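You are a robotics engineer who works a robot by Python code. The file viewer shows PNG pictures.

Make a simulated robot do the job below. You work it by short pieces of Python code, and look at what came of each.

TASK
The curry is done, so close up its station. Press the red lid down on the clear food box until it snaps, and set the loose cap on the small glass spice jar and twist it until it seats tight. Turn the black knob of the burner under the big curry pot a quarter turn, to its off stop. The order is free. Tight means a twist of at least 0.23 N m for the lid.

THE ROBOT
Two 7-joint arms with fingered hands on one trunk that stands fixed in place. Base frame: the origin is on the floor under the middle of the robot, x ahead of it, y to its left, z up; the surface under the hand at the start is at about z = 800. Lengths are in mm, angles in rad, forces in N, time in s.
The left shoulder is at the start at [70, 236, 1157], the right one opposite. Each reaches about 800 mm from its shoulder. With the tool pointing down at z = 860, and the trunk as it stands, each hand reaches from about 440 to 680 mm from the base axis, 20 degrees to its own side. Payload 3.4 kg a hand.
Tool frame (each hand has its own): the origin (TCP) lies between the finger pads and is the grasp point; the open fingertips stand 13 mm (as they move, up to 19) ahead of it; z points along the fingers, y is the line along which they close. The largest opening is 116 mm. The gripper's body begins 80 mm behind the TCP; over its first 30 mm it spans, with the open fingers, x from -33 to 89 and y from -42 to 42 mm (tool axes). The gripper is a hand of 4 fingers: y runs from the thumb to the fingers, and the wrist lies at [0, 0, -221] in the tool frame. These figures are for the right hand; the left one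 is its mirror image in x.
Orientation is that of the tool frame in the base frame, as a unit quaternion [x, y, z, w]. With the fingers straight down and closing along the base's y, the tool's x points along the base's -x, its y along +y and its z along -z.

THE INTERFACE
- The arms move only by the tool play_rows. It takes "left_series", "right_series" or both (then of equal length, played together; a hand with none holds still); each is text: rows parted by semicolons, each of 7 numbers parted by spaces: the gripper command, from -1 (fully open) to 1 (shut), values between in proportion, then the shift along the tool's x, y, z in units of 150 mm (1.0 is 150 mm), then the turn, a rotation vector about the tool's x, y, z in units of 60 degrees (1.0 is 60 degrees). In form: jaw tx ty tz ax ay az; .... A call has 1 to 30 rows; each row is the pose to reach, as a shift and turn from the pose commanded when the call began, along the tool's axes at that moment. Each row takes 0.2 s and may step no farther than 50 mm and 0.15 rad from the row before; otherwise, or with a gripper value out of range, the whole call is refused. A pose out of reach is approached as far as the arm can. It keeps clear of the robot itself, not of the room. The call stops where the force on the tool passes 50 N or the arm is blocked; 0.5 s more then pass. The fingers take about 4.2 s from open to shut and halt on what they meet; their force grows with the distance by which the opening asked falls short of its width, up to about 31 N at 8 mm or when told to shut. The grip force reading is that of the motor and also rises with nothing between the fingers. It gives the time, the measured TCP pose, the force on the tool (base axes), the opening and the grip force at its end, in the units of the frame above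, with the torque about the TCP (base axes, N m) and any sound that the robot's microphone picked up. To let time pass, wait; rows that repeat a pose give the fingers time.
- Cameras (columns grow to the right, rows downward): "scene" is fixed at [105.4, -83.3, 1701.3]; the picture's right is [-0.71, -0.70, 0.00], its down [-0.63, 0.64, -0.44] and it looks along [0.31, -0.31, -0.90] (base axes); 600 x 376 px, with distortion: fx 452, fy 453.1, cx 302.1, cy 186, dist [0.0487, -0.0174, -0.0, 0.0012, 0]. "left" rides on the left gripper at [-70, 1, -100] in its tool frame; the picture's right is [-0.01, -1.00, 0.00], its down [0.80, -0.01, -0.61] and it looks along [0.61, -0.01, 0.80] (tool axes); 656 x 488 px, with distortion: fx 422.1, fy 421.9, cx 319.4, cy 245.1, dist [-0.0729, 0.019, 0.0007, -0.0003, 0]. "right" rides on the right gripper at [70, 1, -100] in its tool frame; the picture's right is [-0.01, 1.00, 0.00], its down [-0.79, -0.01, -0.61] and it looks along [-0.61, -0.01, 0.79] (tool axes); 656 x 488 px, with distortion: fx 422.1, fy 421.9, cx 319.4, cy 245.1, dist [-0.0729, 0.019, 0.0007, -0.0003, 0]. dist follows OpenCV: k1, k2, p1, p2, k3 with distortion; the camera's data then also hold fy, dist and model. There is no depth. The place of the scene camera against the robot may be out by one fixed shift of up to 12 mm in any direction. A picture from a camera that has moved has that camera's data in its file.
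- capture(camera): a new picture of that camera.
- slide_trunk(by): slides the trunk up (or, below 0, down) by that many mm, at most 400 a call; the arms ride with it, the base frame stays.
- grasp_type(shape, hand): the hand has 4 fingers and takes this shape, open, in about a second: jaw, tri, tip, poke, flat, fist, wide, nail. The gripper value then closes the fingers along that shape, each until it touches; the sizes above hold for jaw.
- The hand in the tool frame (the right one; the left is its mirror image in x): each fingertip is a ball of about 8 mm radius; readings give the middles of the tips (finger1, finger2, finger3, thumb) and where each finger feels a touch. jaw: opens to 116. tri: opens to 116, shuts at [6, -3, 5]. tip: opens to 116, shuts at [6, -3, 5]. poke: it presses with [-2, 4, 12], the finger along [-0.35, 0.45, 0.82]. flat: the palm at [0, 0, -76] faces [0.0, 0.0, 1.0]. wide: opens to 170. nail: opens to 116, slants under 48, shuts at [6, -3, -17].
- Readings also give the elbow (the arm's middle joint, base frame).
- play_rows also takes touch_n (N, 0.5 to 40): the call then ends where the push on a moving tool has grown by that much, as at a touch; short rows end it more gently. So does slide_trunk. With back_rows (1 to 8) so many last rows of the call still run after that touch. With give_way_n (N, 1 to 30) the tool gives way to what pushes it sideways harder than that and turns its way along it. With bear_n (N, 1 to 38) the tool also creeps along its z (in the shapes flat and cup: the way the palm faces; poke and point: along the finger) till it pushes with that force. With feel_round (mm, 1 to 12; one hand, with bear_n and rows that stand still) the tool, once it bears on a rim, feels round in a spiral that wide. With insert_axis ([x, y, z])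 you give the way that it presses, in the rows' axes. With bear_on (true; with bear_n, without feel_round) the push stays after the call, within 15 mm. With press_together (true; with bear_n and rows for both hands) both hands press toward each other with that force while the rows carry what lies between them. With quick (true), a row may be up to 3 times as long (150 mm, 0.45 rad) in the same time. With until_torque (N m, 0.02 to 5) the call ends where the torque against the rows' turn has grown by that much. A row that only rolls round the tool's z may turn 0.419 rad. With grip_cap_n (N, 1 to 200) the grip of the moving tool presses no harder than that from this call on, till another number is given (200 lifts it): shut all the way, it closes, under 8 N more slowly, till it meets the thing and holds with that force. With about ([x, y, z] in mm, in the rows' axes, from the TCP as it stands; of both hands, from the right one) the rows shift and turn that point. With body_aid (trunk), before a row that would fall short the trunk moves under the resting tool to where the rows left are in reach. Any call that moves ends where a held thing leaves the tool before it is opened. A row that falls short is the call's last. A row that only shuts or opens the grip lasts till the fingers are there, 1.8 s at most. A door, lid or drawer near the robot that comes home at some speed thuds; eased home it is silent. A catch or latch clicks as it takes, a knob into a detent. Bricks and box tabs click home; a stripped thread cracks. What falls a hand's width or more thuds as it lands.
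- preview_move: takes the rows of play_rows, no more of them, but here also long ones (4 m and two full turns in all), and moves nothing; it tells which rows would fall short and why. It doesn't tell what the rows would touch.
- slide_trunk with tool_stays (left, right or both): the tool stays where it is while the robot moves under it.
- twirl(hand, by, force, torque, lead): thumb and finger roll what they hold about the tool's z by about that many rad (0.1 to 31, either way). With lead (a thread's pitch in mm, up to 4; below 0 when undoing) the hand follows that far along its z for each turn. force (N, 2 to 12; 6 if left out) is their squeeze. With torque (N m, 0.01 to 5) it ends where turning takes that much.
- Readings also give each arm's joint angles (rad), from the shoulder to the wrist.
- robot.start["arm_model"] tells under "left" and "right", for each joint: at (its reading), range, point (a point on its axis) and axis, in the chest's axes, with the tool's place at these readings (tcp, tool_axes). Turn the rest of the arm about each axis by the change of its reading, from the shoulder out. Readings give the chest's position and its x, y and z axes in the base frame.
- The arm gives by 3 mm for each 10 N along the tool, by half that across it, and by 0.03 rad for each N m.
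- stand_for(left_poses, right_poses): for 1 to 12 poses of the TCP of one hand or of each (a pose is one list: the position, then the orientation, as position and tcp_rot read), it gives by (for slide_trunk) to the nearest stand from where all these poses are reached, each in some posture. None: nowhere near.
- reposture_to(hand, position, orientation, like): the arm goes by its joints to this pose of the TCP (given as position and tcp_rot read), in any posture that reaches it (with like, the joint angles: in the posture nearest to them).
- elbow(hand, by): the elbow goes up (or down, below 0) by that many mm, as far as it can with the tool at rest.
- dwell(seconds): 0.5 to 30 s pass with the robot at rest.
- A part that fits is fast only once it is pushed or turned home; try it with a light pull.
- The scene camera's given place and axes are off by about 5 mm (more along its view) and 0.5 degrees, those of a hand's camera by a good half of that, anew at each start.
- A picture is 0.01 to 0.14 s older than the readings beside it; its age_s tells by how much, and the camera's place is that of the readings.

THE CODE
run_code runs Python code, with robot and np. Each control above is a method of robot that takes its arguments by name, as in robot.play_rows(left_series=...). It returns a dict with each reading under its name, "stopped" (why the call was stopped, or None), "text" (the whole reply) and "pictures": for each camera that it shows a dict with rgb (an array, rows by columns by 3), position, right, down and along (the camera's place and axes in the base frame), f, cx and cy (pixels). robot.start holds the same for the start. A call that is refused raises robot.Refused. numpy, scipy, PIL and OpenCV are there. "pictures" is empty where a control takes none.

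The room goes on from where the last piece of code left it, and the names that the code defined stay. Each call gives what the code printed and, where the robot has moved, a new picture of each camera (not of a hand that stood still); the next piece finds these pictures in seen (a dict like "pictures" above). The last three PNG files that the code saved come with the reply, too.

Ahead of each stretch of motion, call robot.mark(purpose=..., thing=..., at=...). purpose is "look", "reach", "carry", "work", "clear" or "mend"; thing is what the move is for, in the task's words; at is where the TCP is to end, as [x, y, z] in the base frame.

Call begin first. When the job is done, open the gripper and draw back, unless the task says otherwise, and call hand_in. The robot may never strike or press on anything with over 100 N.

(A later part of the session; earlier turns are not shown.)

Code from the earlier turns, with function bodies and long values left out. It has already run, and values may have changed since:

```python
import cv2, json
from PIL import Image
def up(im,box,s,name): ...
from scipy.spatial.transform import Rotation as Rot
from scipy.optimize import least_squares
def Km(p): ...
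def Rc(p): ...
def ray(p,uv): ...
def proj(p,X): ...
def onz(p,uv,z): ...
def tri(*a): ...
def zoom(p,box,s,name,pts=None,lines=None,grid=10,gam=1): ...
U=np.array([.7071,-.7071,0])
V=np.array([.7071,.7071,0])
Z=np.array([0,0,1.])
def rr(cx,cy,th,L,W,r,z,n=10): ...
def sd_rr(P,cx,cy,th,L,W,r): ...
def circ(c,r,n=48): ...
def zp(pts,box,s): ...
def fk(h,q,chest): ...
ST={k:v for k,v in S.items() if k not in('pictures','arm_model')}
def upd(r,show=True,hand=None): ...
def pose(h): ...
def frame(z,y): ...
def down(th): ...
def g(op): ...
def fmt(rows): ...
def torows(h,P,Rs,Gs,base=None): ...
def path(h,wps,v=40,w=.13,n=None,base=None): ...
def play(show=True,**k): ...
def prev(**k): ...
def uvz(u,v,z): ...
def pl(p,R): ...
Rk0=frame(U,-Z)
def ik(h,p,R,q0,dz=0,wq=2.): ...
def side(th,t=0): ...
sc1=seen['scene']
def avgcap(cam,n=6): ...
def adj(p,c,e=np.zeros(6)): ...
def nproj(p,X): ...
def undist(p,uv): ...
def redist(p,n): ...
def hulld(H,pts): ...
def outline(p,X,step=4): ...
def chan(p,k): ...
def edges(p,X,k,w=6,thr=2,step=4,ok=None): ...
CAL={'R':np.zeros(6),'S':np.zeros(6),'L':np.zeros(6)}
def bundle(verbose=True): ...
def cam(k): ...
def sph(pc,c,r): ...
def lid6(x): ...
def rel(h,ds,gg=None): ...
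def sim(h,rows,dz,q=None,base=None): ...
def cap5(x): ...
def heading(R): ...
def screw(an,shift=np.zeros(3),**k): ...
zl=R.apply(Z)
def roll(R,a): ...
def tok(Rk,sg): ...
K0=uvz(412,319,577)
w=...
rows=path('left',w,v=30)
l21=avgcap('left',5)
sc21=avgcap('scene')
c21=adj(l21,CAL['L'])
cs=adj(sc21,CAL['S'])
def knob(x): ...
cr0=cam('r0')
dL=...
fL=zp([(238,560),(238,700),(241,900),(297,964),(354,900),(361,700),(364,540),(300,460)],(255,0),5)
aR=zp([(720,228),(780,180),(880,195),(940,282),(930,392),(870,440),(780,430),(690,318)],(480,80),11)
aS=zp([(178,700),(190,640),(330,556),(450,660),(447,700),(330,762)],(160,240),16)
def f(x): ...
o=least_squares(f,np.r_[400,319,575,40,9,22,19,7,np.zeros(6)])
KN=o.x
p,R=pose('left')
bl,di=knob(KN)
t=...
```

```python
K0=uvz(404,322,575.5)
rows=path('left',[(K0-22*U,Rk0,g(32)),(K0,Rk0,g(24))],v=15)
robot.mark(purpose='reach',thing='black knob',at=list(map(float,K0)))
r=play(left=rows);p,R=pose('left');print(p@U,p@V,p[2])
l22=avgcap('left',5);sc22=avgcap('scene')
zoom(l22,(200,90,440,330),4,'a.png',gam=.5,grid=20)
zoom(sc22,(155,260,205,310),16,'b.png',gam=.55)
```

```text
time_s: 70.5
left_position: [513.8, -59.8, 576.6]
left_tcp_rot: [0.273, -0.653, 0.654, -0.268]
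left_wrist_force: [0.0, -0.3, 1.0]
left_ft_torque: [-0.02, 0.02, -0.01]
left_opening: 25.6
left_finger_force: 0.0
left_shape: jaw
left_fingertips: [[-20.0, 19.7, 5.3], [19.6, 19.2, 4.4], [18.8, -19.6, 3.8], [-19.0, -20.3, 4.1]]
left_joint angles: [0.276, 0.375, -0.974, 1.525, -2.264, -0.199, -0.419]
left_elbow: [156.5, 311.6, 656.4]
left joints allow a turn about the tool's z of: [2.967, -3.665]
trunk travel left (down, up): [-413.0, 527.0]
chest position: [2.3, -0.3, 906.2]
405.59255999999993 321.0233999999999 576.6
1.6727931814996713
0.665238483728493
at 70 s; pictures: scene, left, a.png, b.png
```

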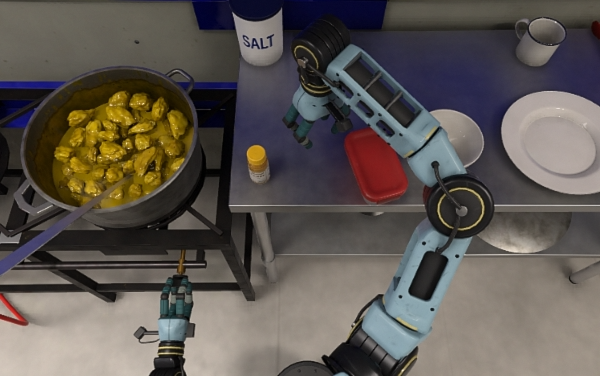

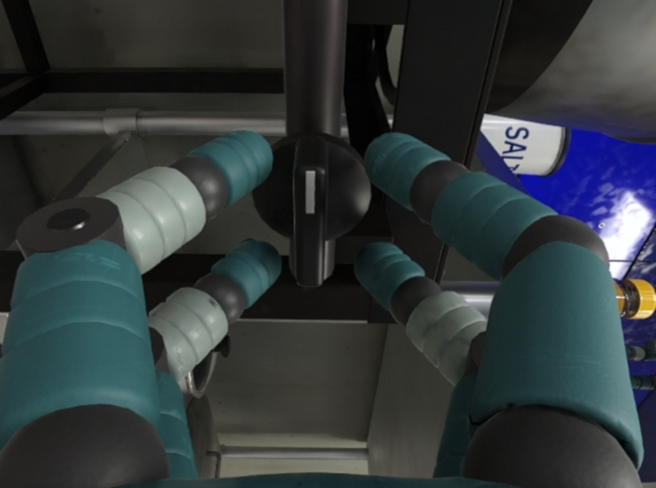

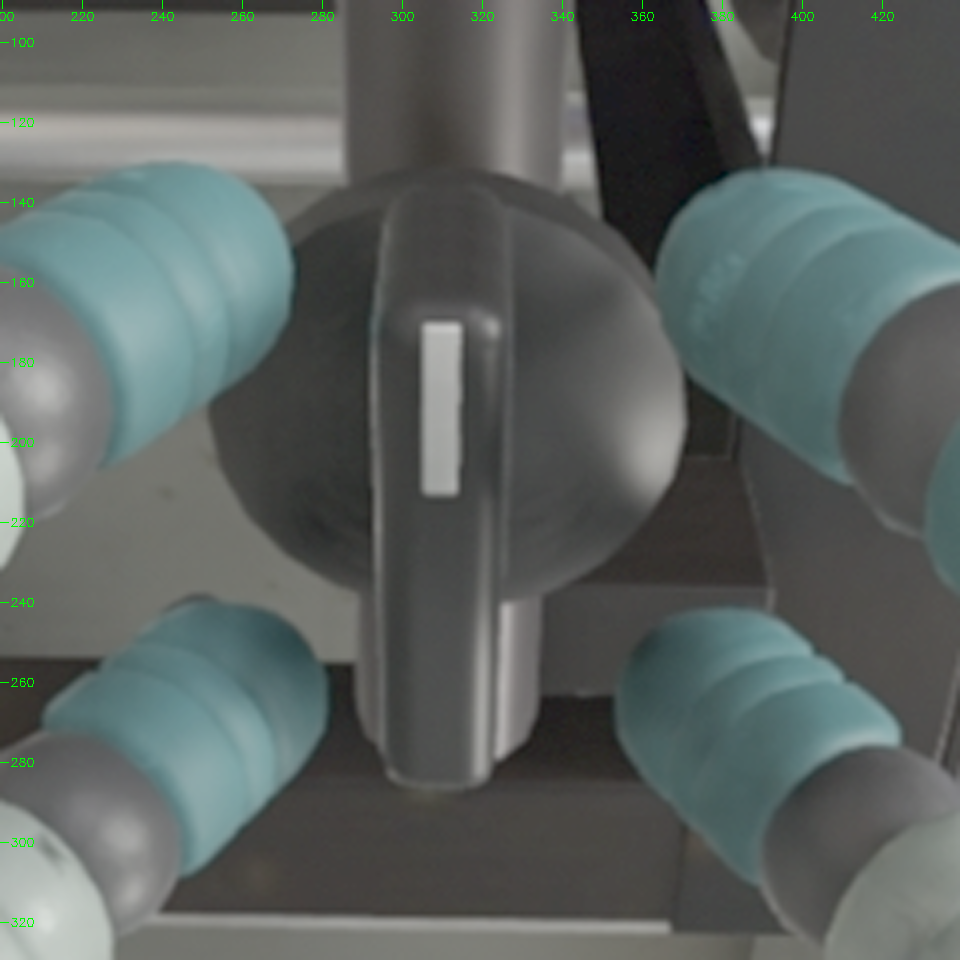

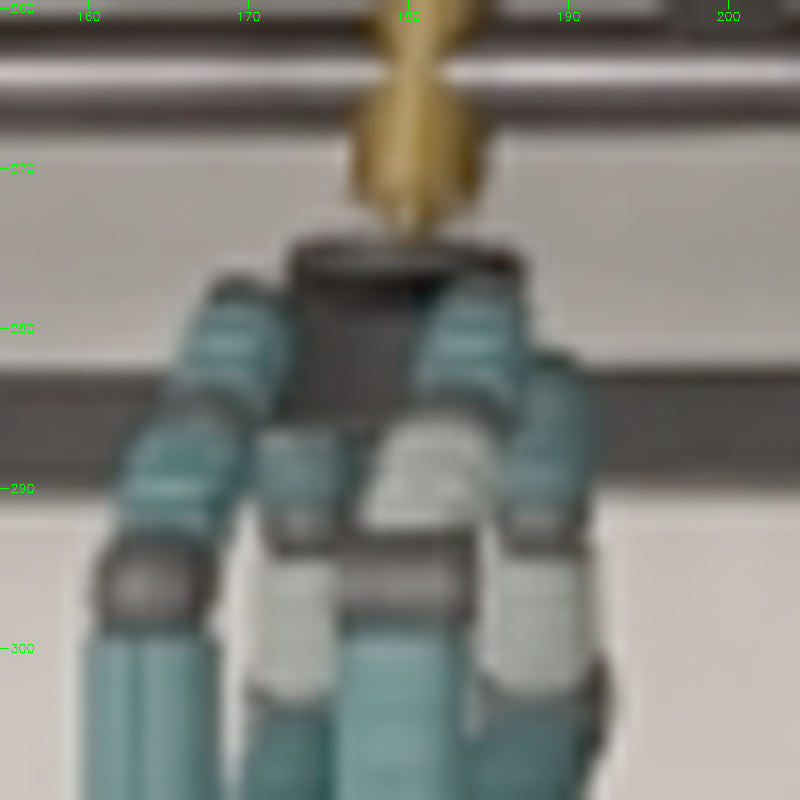

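```python
robot.mark(purpose='reach',thing='black knob',at=list(map(float,pose('left')[0]-2*Z)))
rows=rel('left',[-2.1*Z,-2.1*Z]);rows[0][0]=g(20);rows[1][0]=1
r=play(left=rows,grip_cap_n=16)
l23=avgcap('left',3);zoom(l23,(200,90,440,330),4,'a.png',gam=.5,grid=20)
```

```text
time_s: 72.2
left_position: [514.2, -63.0, 574.1]
left_tcp_rot: [0.273, -0.653, 0.654, -0.268]
left_wrist_force: [0.5, -2.0, -0.4]
left_ft_torque: [0.06, -0.01, -0.03]
left_opening: 6.3
left_finger_force: 15.8
left_shape: jaw
left_fingertips: [[-18.3, 8.9, 4.2], [18.7, 8.6, 3.7], [19.2, -9.7, 3.8], [-19.3, -10.3, 4.6]]
left_touch: [[-18.3, 4.2, 5.2], [18.5, 3.8, 4.5], [19.0, -5.0, 3.7], [-19.1, -4.9, 3.7]]
left_joint angles: [0.283, 0.372, -0.983, 1.511, -2.265, -0.208, -0.415]
left_elbow: [157.5, 313.6, 654.6]
left joints allow a turn about the tool's z of: [2.967, -3.665]
trunk travel left (down, up): [-413.0, 527.0]
chest position: [2.5, -0.5, 906.1]
0.9803237214659386
at 72 s; pictures: scene, left, a.png
```

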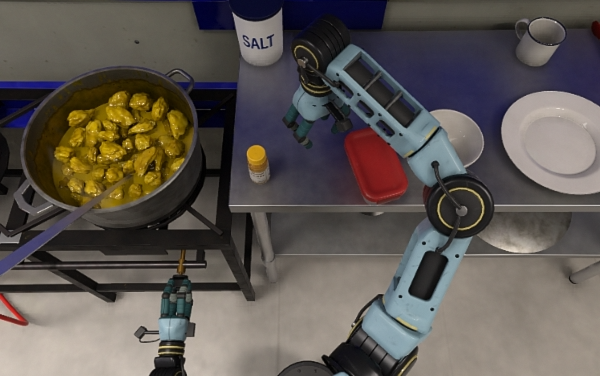

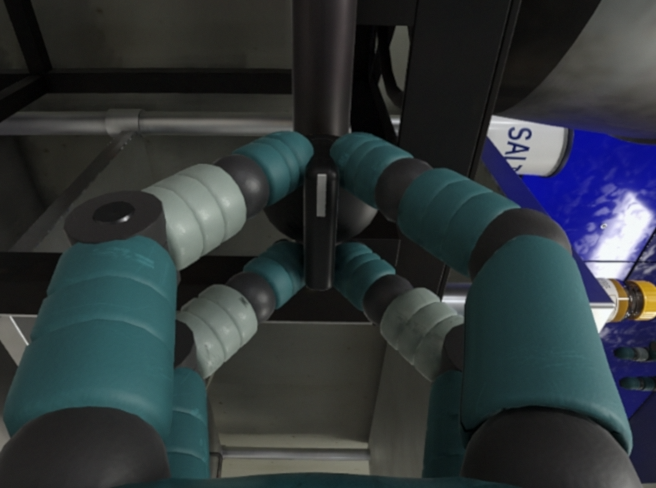

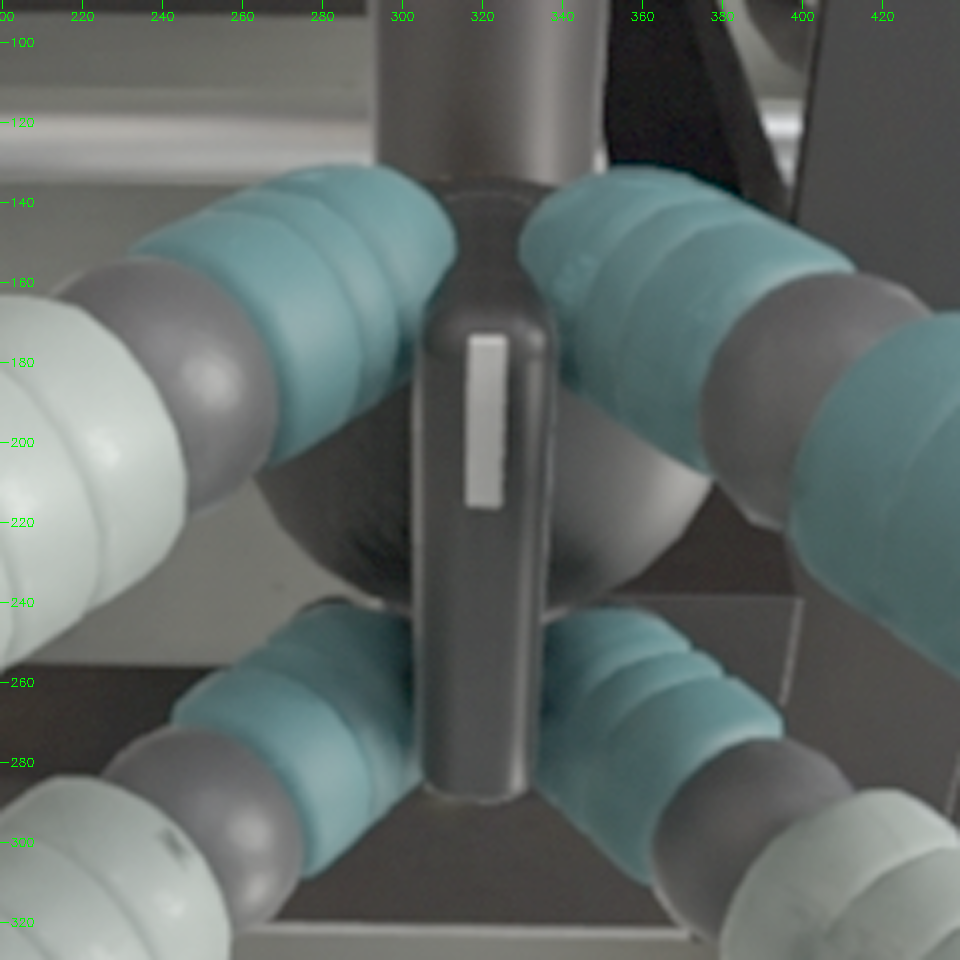

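```python
p,R=pose('left');PK,RK=p,R;kin=np.array([.3,-.5,4]);cc=p+R.apply(kin)
an=np.cumsum([.03,.04,.05,.07]+[.1]*11+[.08,.06,.05]+[.035]*7)
Rs=[Rot.from_rotvec(U*a)*R for a in an];Ps=[cc-Rr.apply(kin) for Rr in Rs]
rows=torows('left',Ps,Rs,[1]*len(an))
t=robot.preview_move(left_series=fmt(rows))['text'];print(an[-1],t)
if t.startswith('every row'):
    robot.mark(purpose='work',thing='black knob',at=list(map(float,p)))
    r=play(left=rows,until_torque=.3);print('turned',(pose('left')[1]*RK.inv()).as_rotvec()@U)
```

```text
1.7249999999999996 every row is in reach
left fingertips at the last pose, as now bent (base frame): [[522.0, -59.0, 595.0], [526.0, -55.0, 558.0], [512.0, -68.0, 555.0], [508.0, -72.0, 593.0]]
time_s: 77.6
left_position: [515.7, -59.4, 575.0]
left_tcp_rot: [0.291, 0.646, -0.248, 0.661]
left_wrist_force: [2.3, -1.4, -0.5]
left_ft_torque: [-0.15, 0.14, 0.02]
left_opening: 6.3
left_finger_force: 16.7
left_shape: jaw
left_fingertips: [[-18.8, 10.3, 4.6], [19.3, 7.7, 4.8], [19.3, -11.8, 4.3], [-18.9, -8.3, 4.1]]
left_touch: [[-20.1, 5.1, 5.2], [18.3, 2.1, 3.9], [18.9, -7.3, 3.3], [-18.7, -4.0, 4.2]]
left_joint angles: [0.243, 0.346, -0.923, 1.515, -2.423, -0.176, -1.944]
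left_elbow: [150.3, 306.0, 653.2]
left joints allow a turn about the tool's z of: [1.396, -5.411]
trunk travel left (down, up): [-413.0, 527.0]
chest position: [2.5, -0.4, 905.9]
stopped in row 24 (left hand): the torque grew by the amount asked; the commanded pose is now the measured one
turned 1.6421468514981457
at 78 s; pictures: scene, left
```

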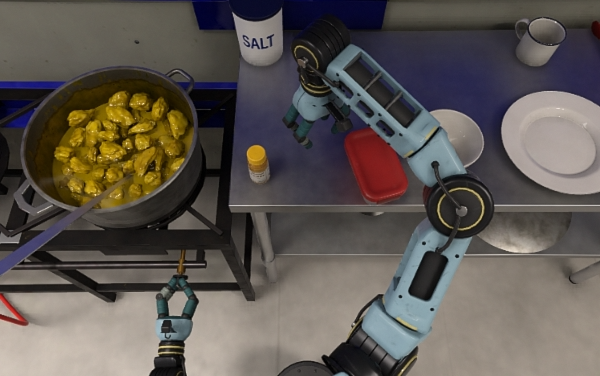

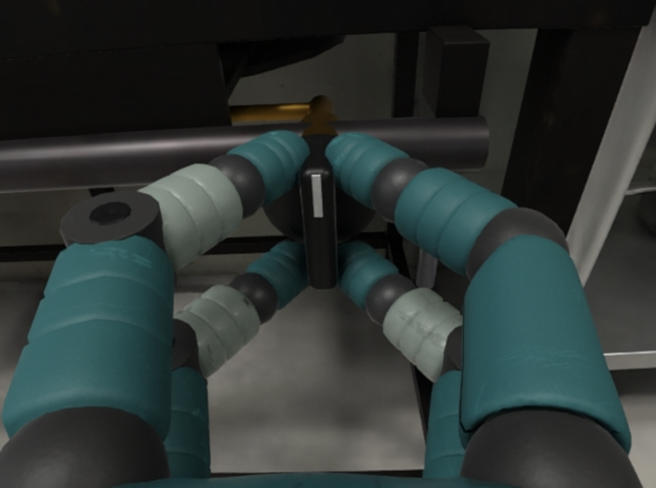

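```python
tp=uvz(305,345,571)
robot.mark(purpose='clear',thing='black knob',at=list(map(float,tp)))
r=play(left=[[g(30),0,0,0,0,0,0]],show=False);print(r['left_opening'],r['left_wrist_force'],r['stopped'])
p,R=pose('left')
rows=path('left',[(p-32*U,R,g(44)),(tp,Rk0,g(80))],v=16)
t=robot.preview_move(left_series=fmt(rows))['text'];print(len(rows),t)
if t.startswith('every row') and r['left_opening']>24:
    r=play(left=rows)
    l25=avgcap('left',4);sc25=avgcap('scene')
    Image.fromarray((255*(np.hstack([l21['rgb'],l25['rgb']])/255.)**.55).astype(np.uint8)).save('a.png')
    zoom(sc25,(0,0,600,376),2.5,'b.png',grid=0,gam=.8)
    d=np.abs(sc25['rgb'].astype(float)-sc1['rgb']).max(2);Image.fromarray(cv2.resize(np.clip(d*4,0,255).astype(np.uint8),None,fx=2,fy=2)).save('c.png')
    fd=ray(l21,(372,3));print([proj(l25,l21['position']+fd*s) for s in (330,400,470)])
```

```text
29.6 [-0.5, -0.6, 0.3] None
17 every row is in reach
left fingertips at the last pose, as now bent (base frame): [[477.0, 37.0, 547.0], [449.0, 11.0, 547.0], [450.0, 10.0, 594.0], [476.0, 37.0, 593.0]]
time_s: 83.4
left_position: [460.0, 26.2, 569.2]
left_tcp_rot: [0.27, -0.651, 0.654, -0.273]
left_wrist_force: [-0.6, 0.1, 0.1]
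left_ft_torque: [-0.03, 0.03, 0.0]
left_opening: 80.2
left_finger_force: 0.1
left_shape: jaw
left_fingertips: [[-19.3, 48.3, 4.8], [18.7, 48.0, 4.3], [19.1, -48.1, 5.5], [-18.2, -48.2, 4.6]]
left_joint angles: [0.325, 0.775, -1.23, 1.758, -1.963, -0.468, -0.531]
left_elbow: [149.8, 406.0, 709.1]
left joints allow a turn about the tool's z of: [3.142, -3.491]
trunk travel left (down, up): [-413.0, 527.0]
chest position: [2.2, 0.1, 905.9]
1.6992586028256256
0.6662333469438505
[array([370.402,  29.488]), array([370.013,  25.796]), array([369.726,  23.085])]
at 83 s; pictures: scene, left, a.png, b.png, c.png
```

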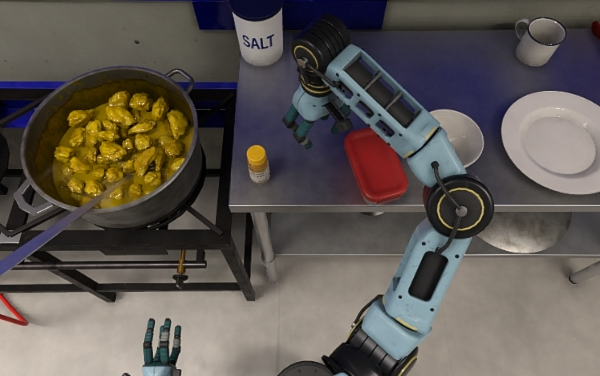

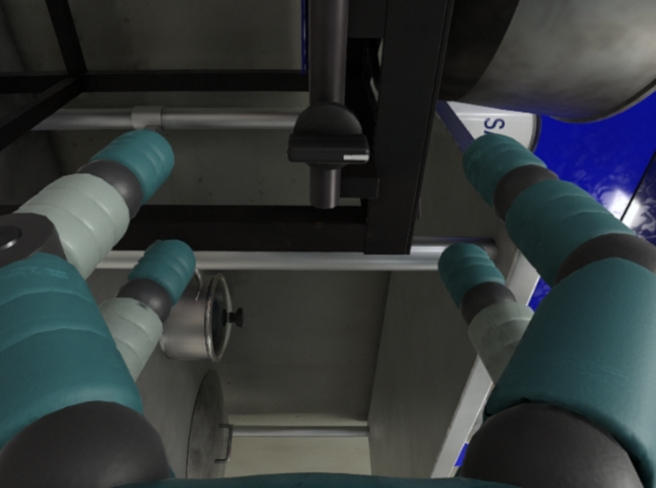

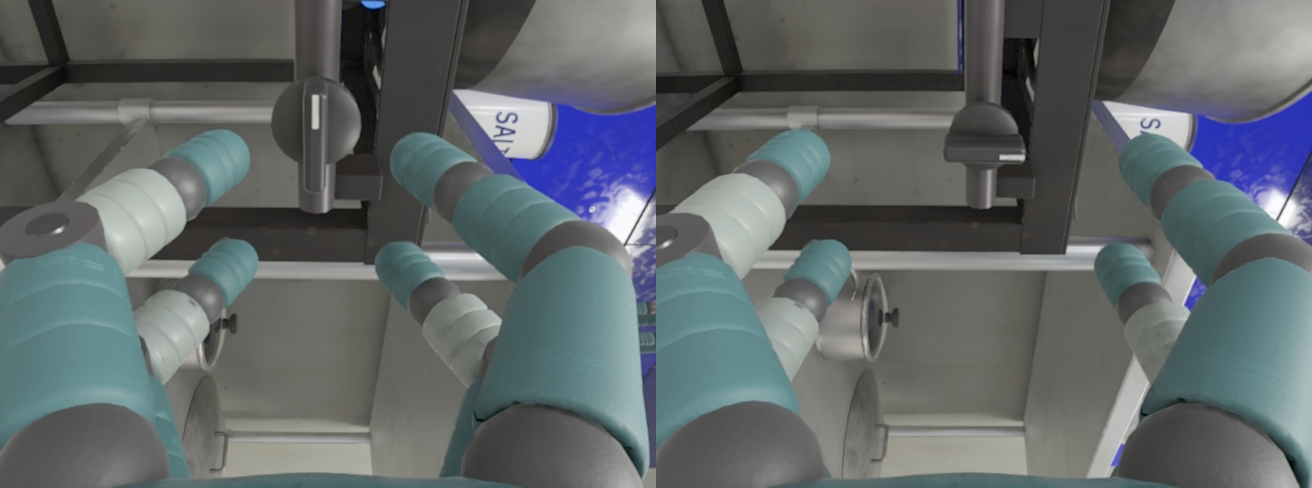

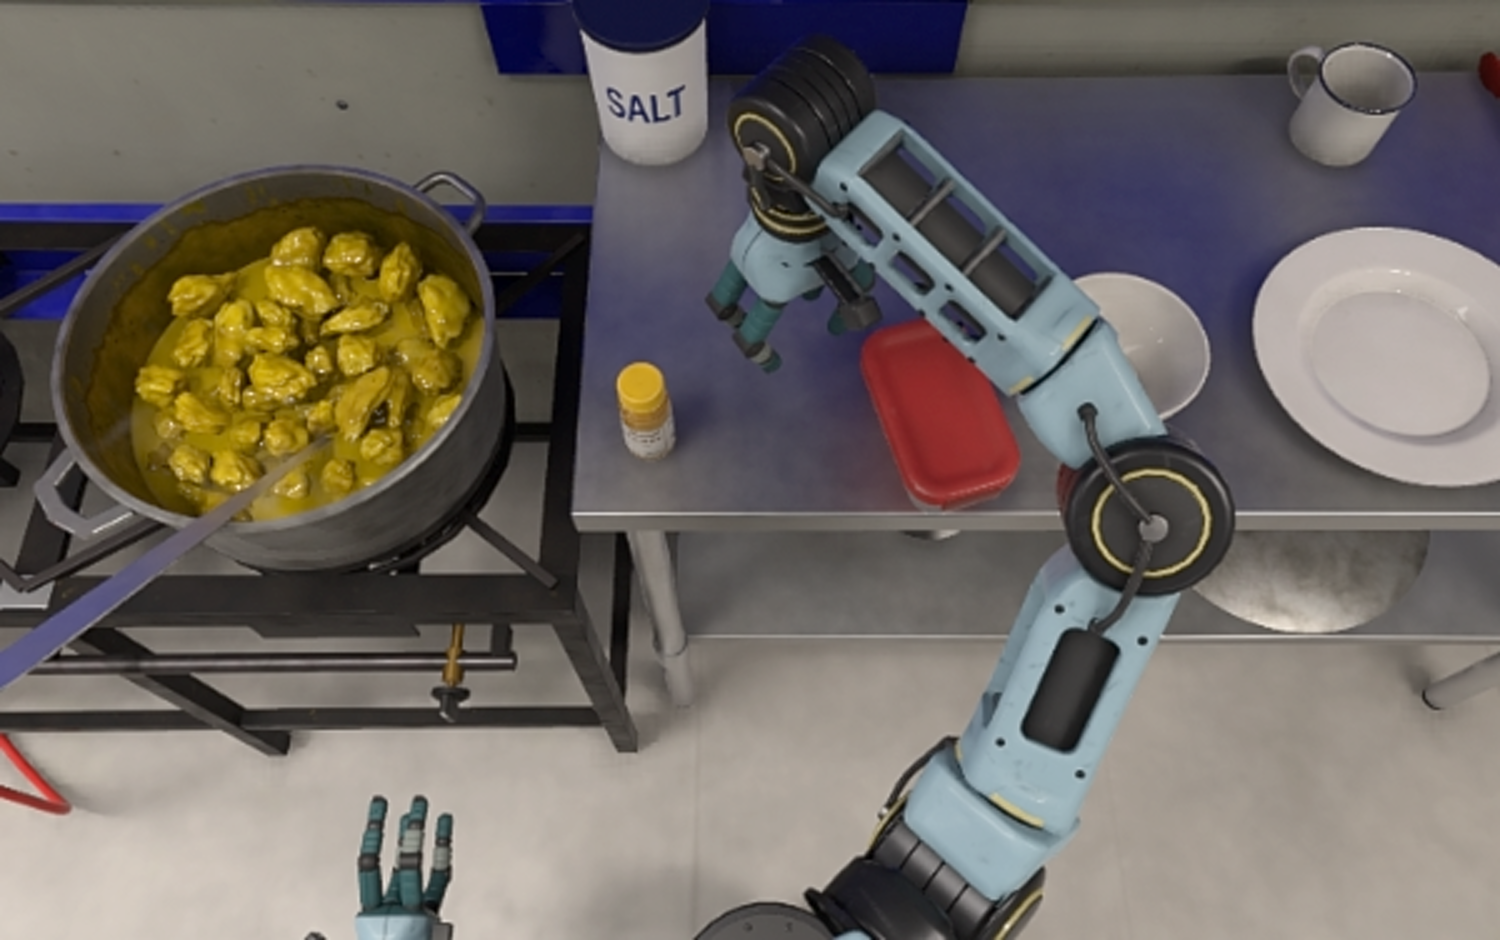

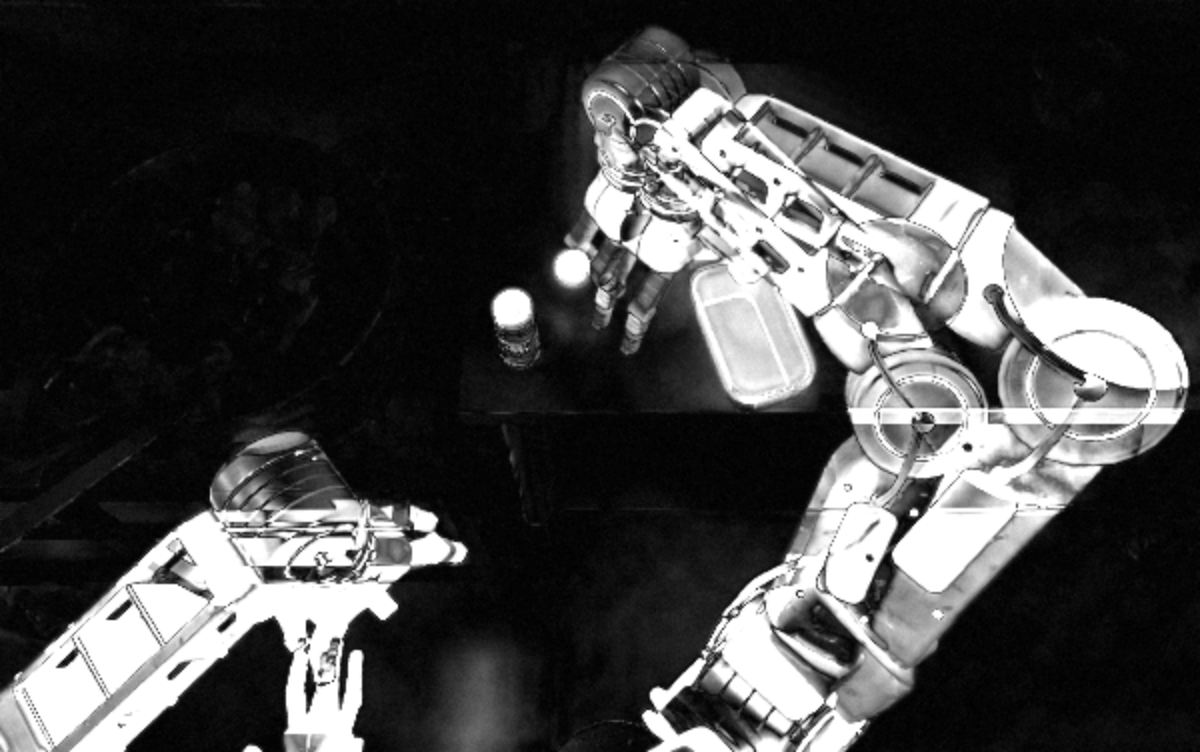

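```python
f=lambda q,b,s:cv2.resize((255*(q['rgb'][b[1]:b[3],b[0]:b[2]]/255.)**.45).astype(np.uint8),None,fx=s,fy=s,interpolation=cv2.INTER_CUBIC)
Image.fromarray(np.hstack([f(l21,(310,0,470,140),4),f(l25,(310,0,470,140),4)])).save('a.png')
Image.fromarray(np.vstack([f(sc21,(90,170,230,240),8),f(sc25,(90,170,230,240),8)])).save('b.png')
for q,uv in((l21,(372,8)),(l25,(368,38))):
    d=ray(q,uv);o=q['position'];print([((o+d*(u-o@U)/(d@U))@V).round(1) for u in (500,600,700)],[(o+d*(u-o@U)/(d@U))[2].round(1) for u in (500,600,700)])
```

```text
[np.float64(358.3), np.float64(345.3), np.float64(332.2)] [np.float64(603.5), np.float64(614.5), np.float64(625.5)]
[np.float64(359.3), np.float64(340.7), np.float64(322.1)] [np.float64(601.5), np.float64(612.9), np.float64(624.3)]
at 83 s; pictures: a.png, b.png
```

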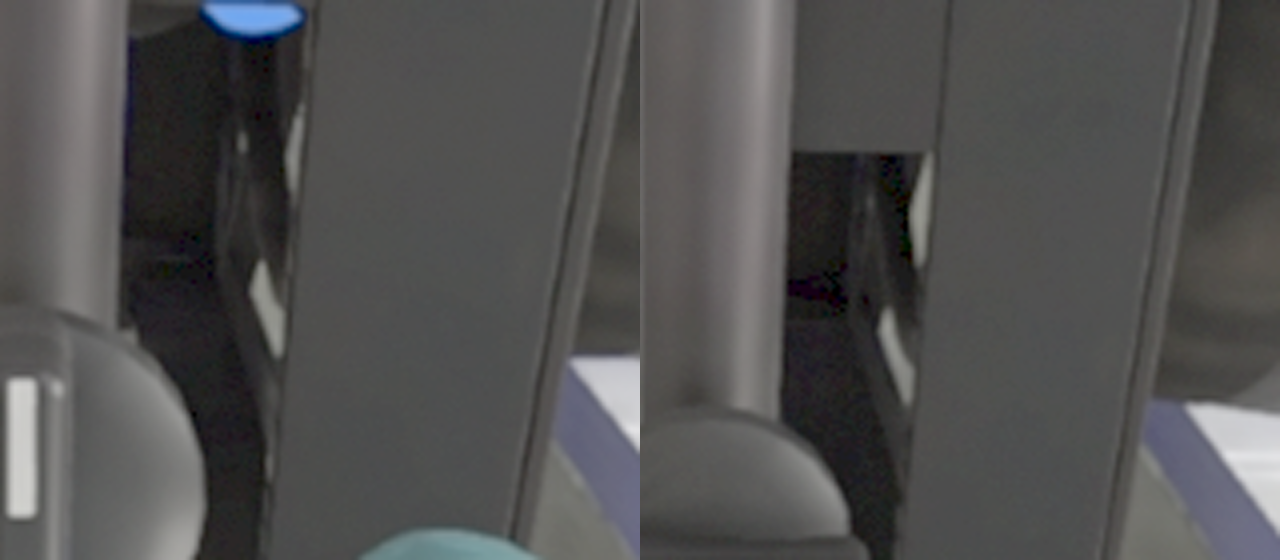

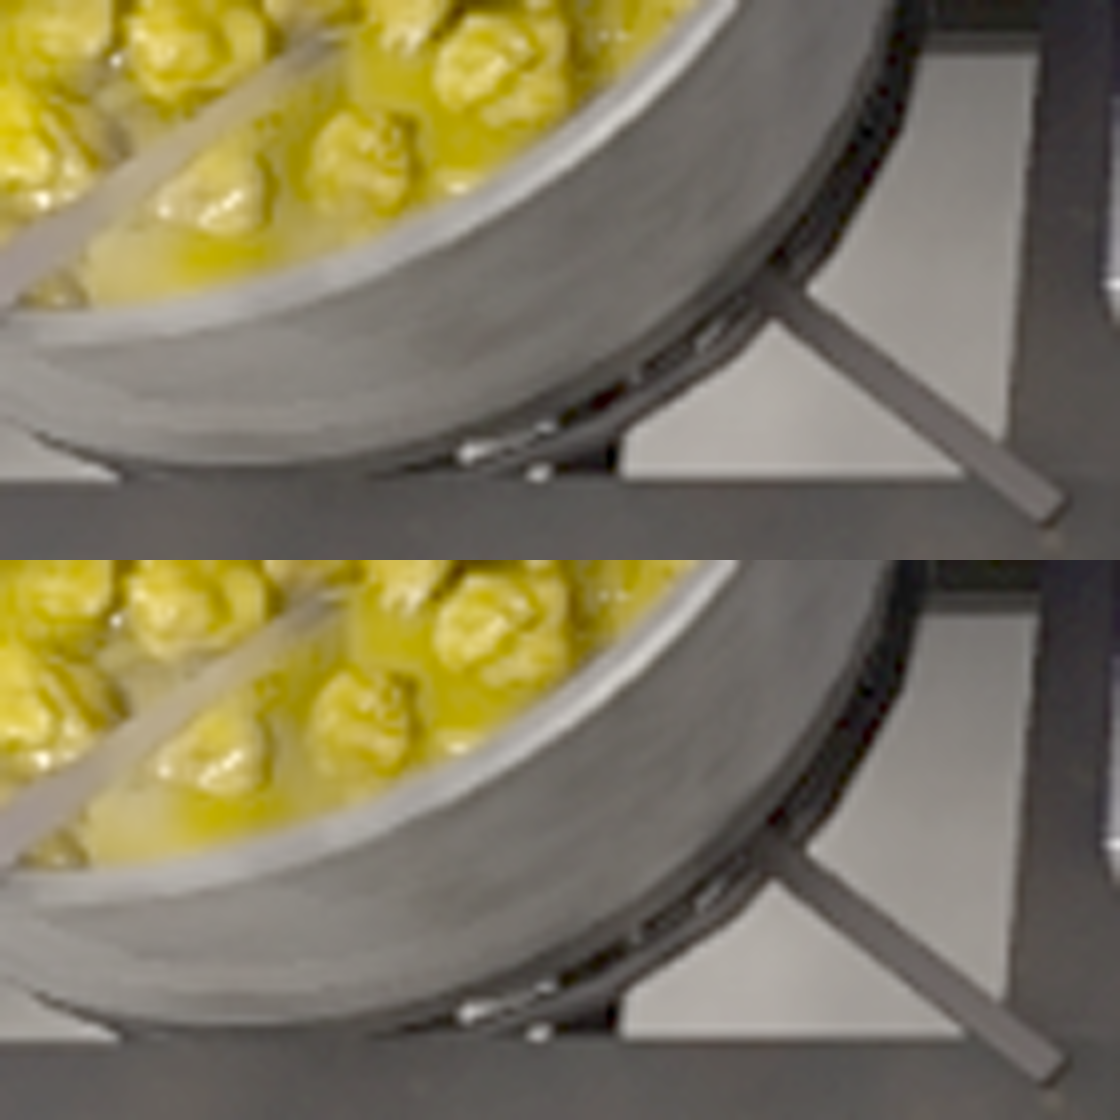

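```python
p,R=pose('left');tp=p-16*V-10*U
rowsL=path('left',[(tp,Rot.from_euler('z',.1)*R,-1)],n=4)
robot.mark(purpose='look',thing='burner under the big curry pot',at=list(map(float,tp)))
r=play(left=rowsL,right=[[g(o),0,0,0,0,0,0] for o in (52,60,68,76)],show=False);print(r['stopped'],r['left_position'],r['left_opening'],r['right_opening'])
l26=avgcap('left',4);print([proj(l26,l21['position']+fd*s) for s in (330,400,470)])
Image.fromarray(np.hstack([f(l21,(290,0,450,200),4),f(l26,(290,0,450,200),4)])).save('a.png')
```

```text
None [441.6, 23.1, 568.6] 115.7 76.3
2.5507060181735146
[array([369.853,  39.988]), array([369.687,  41.789]), array([369.565,  43.114])]
at 85 s; pictures: scene, right, left, a.png
```

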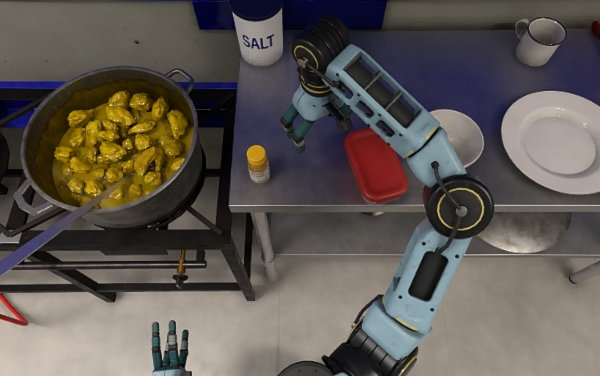

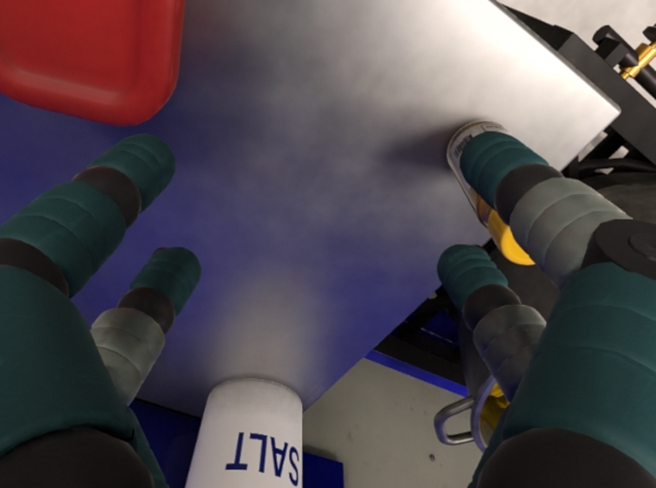

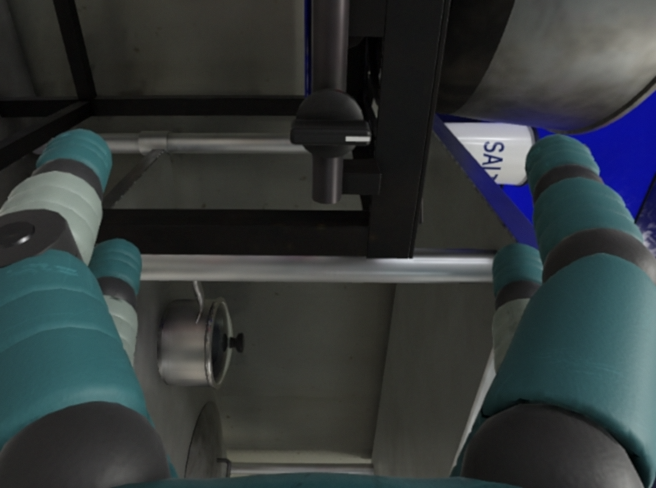

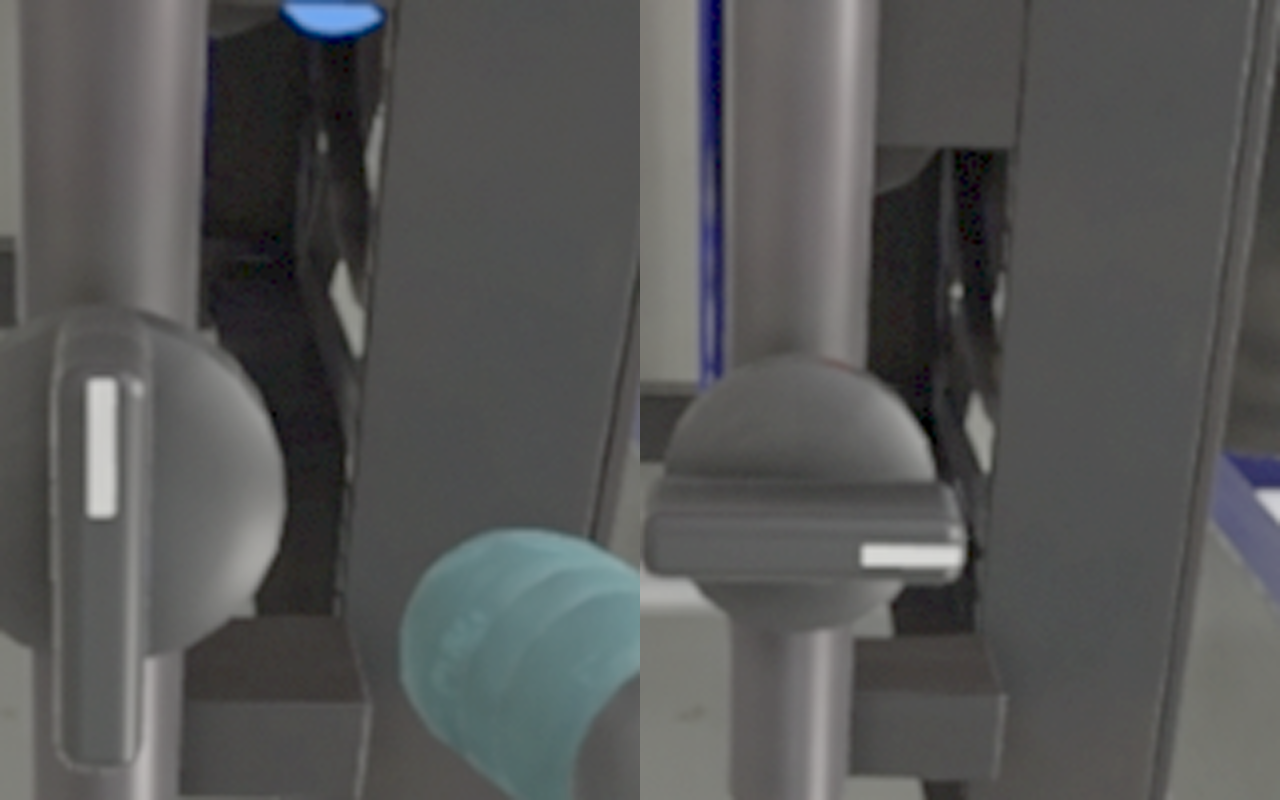

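Request:
hand_in()

```text
Handed in.
```

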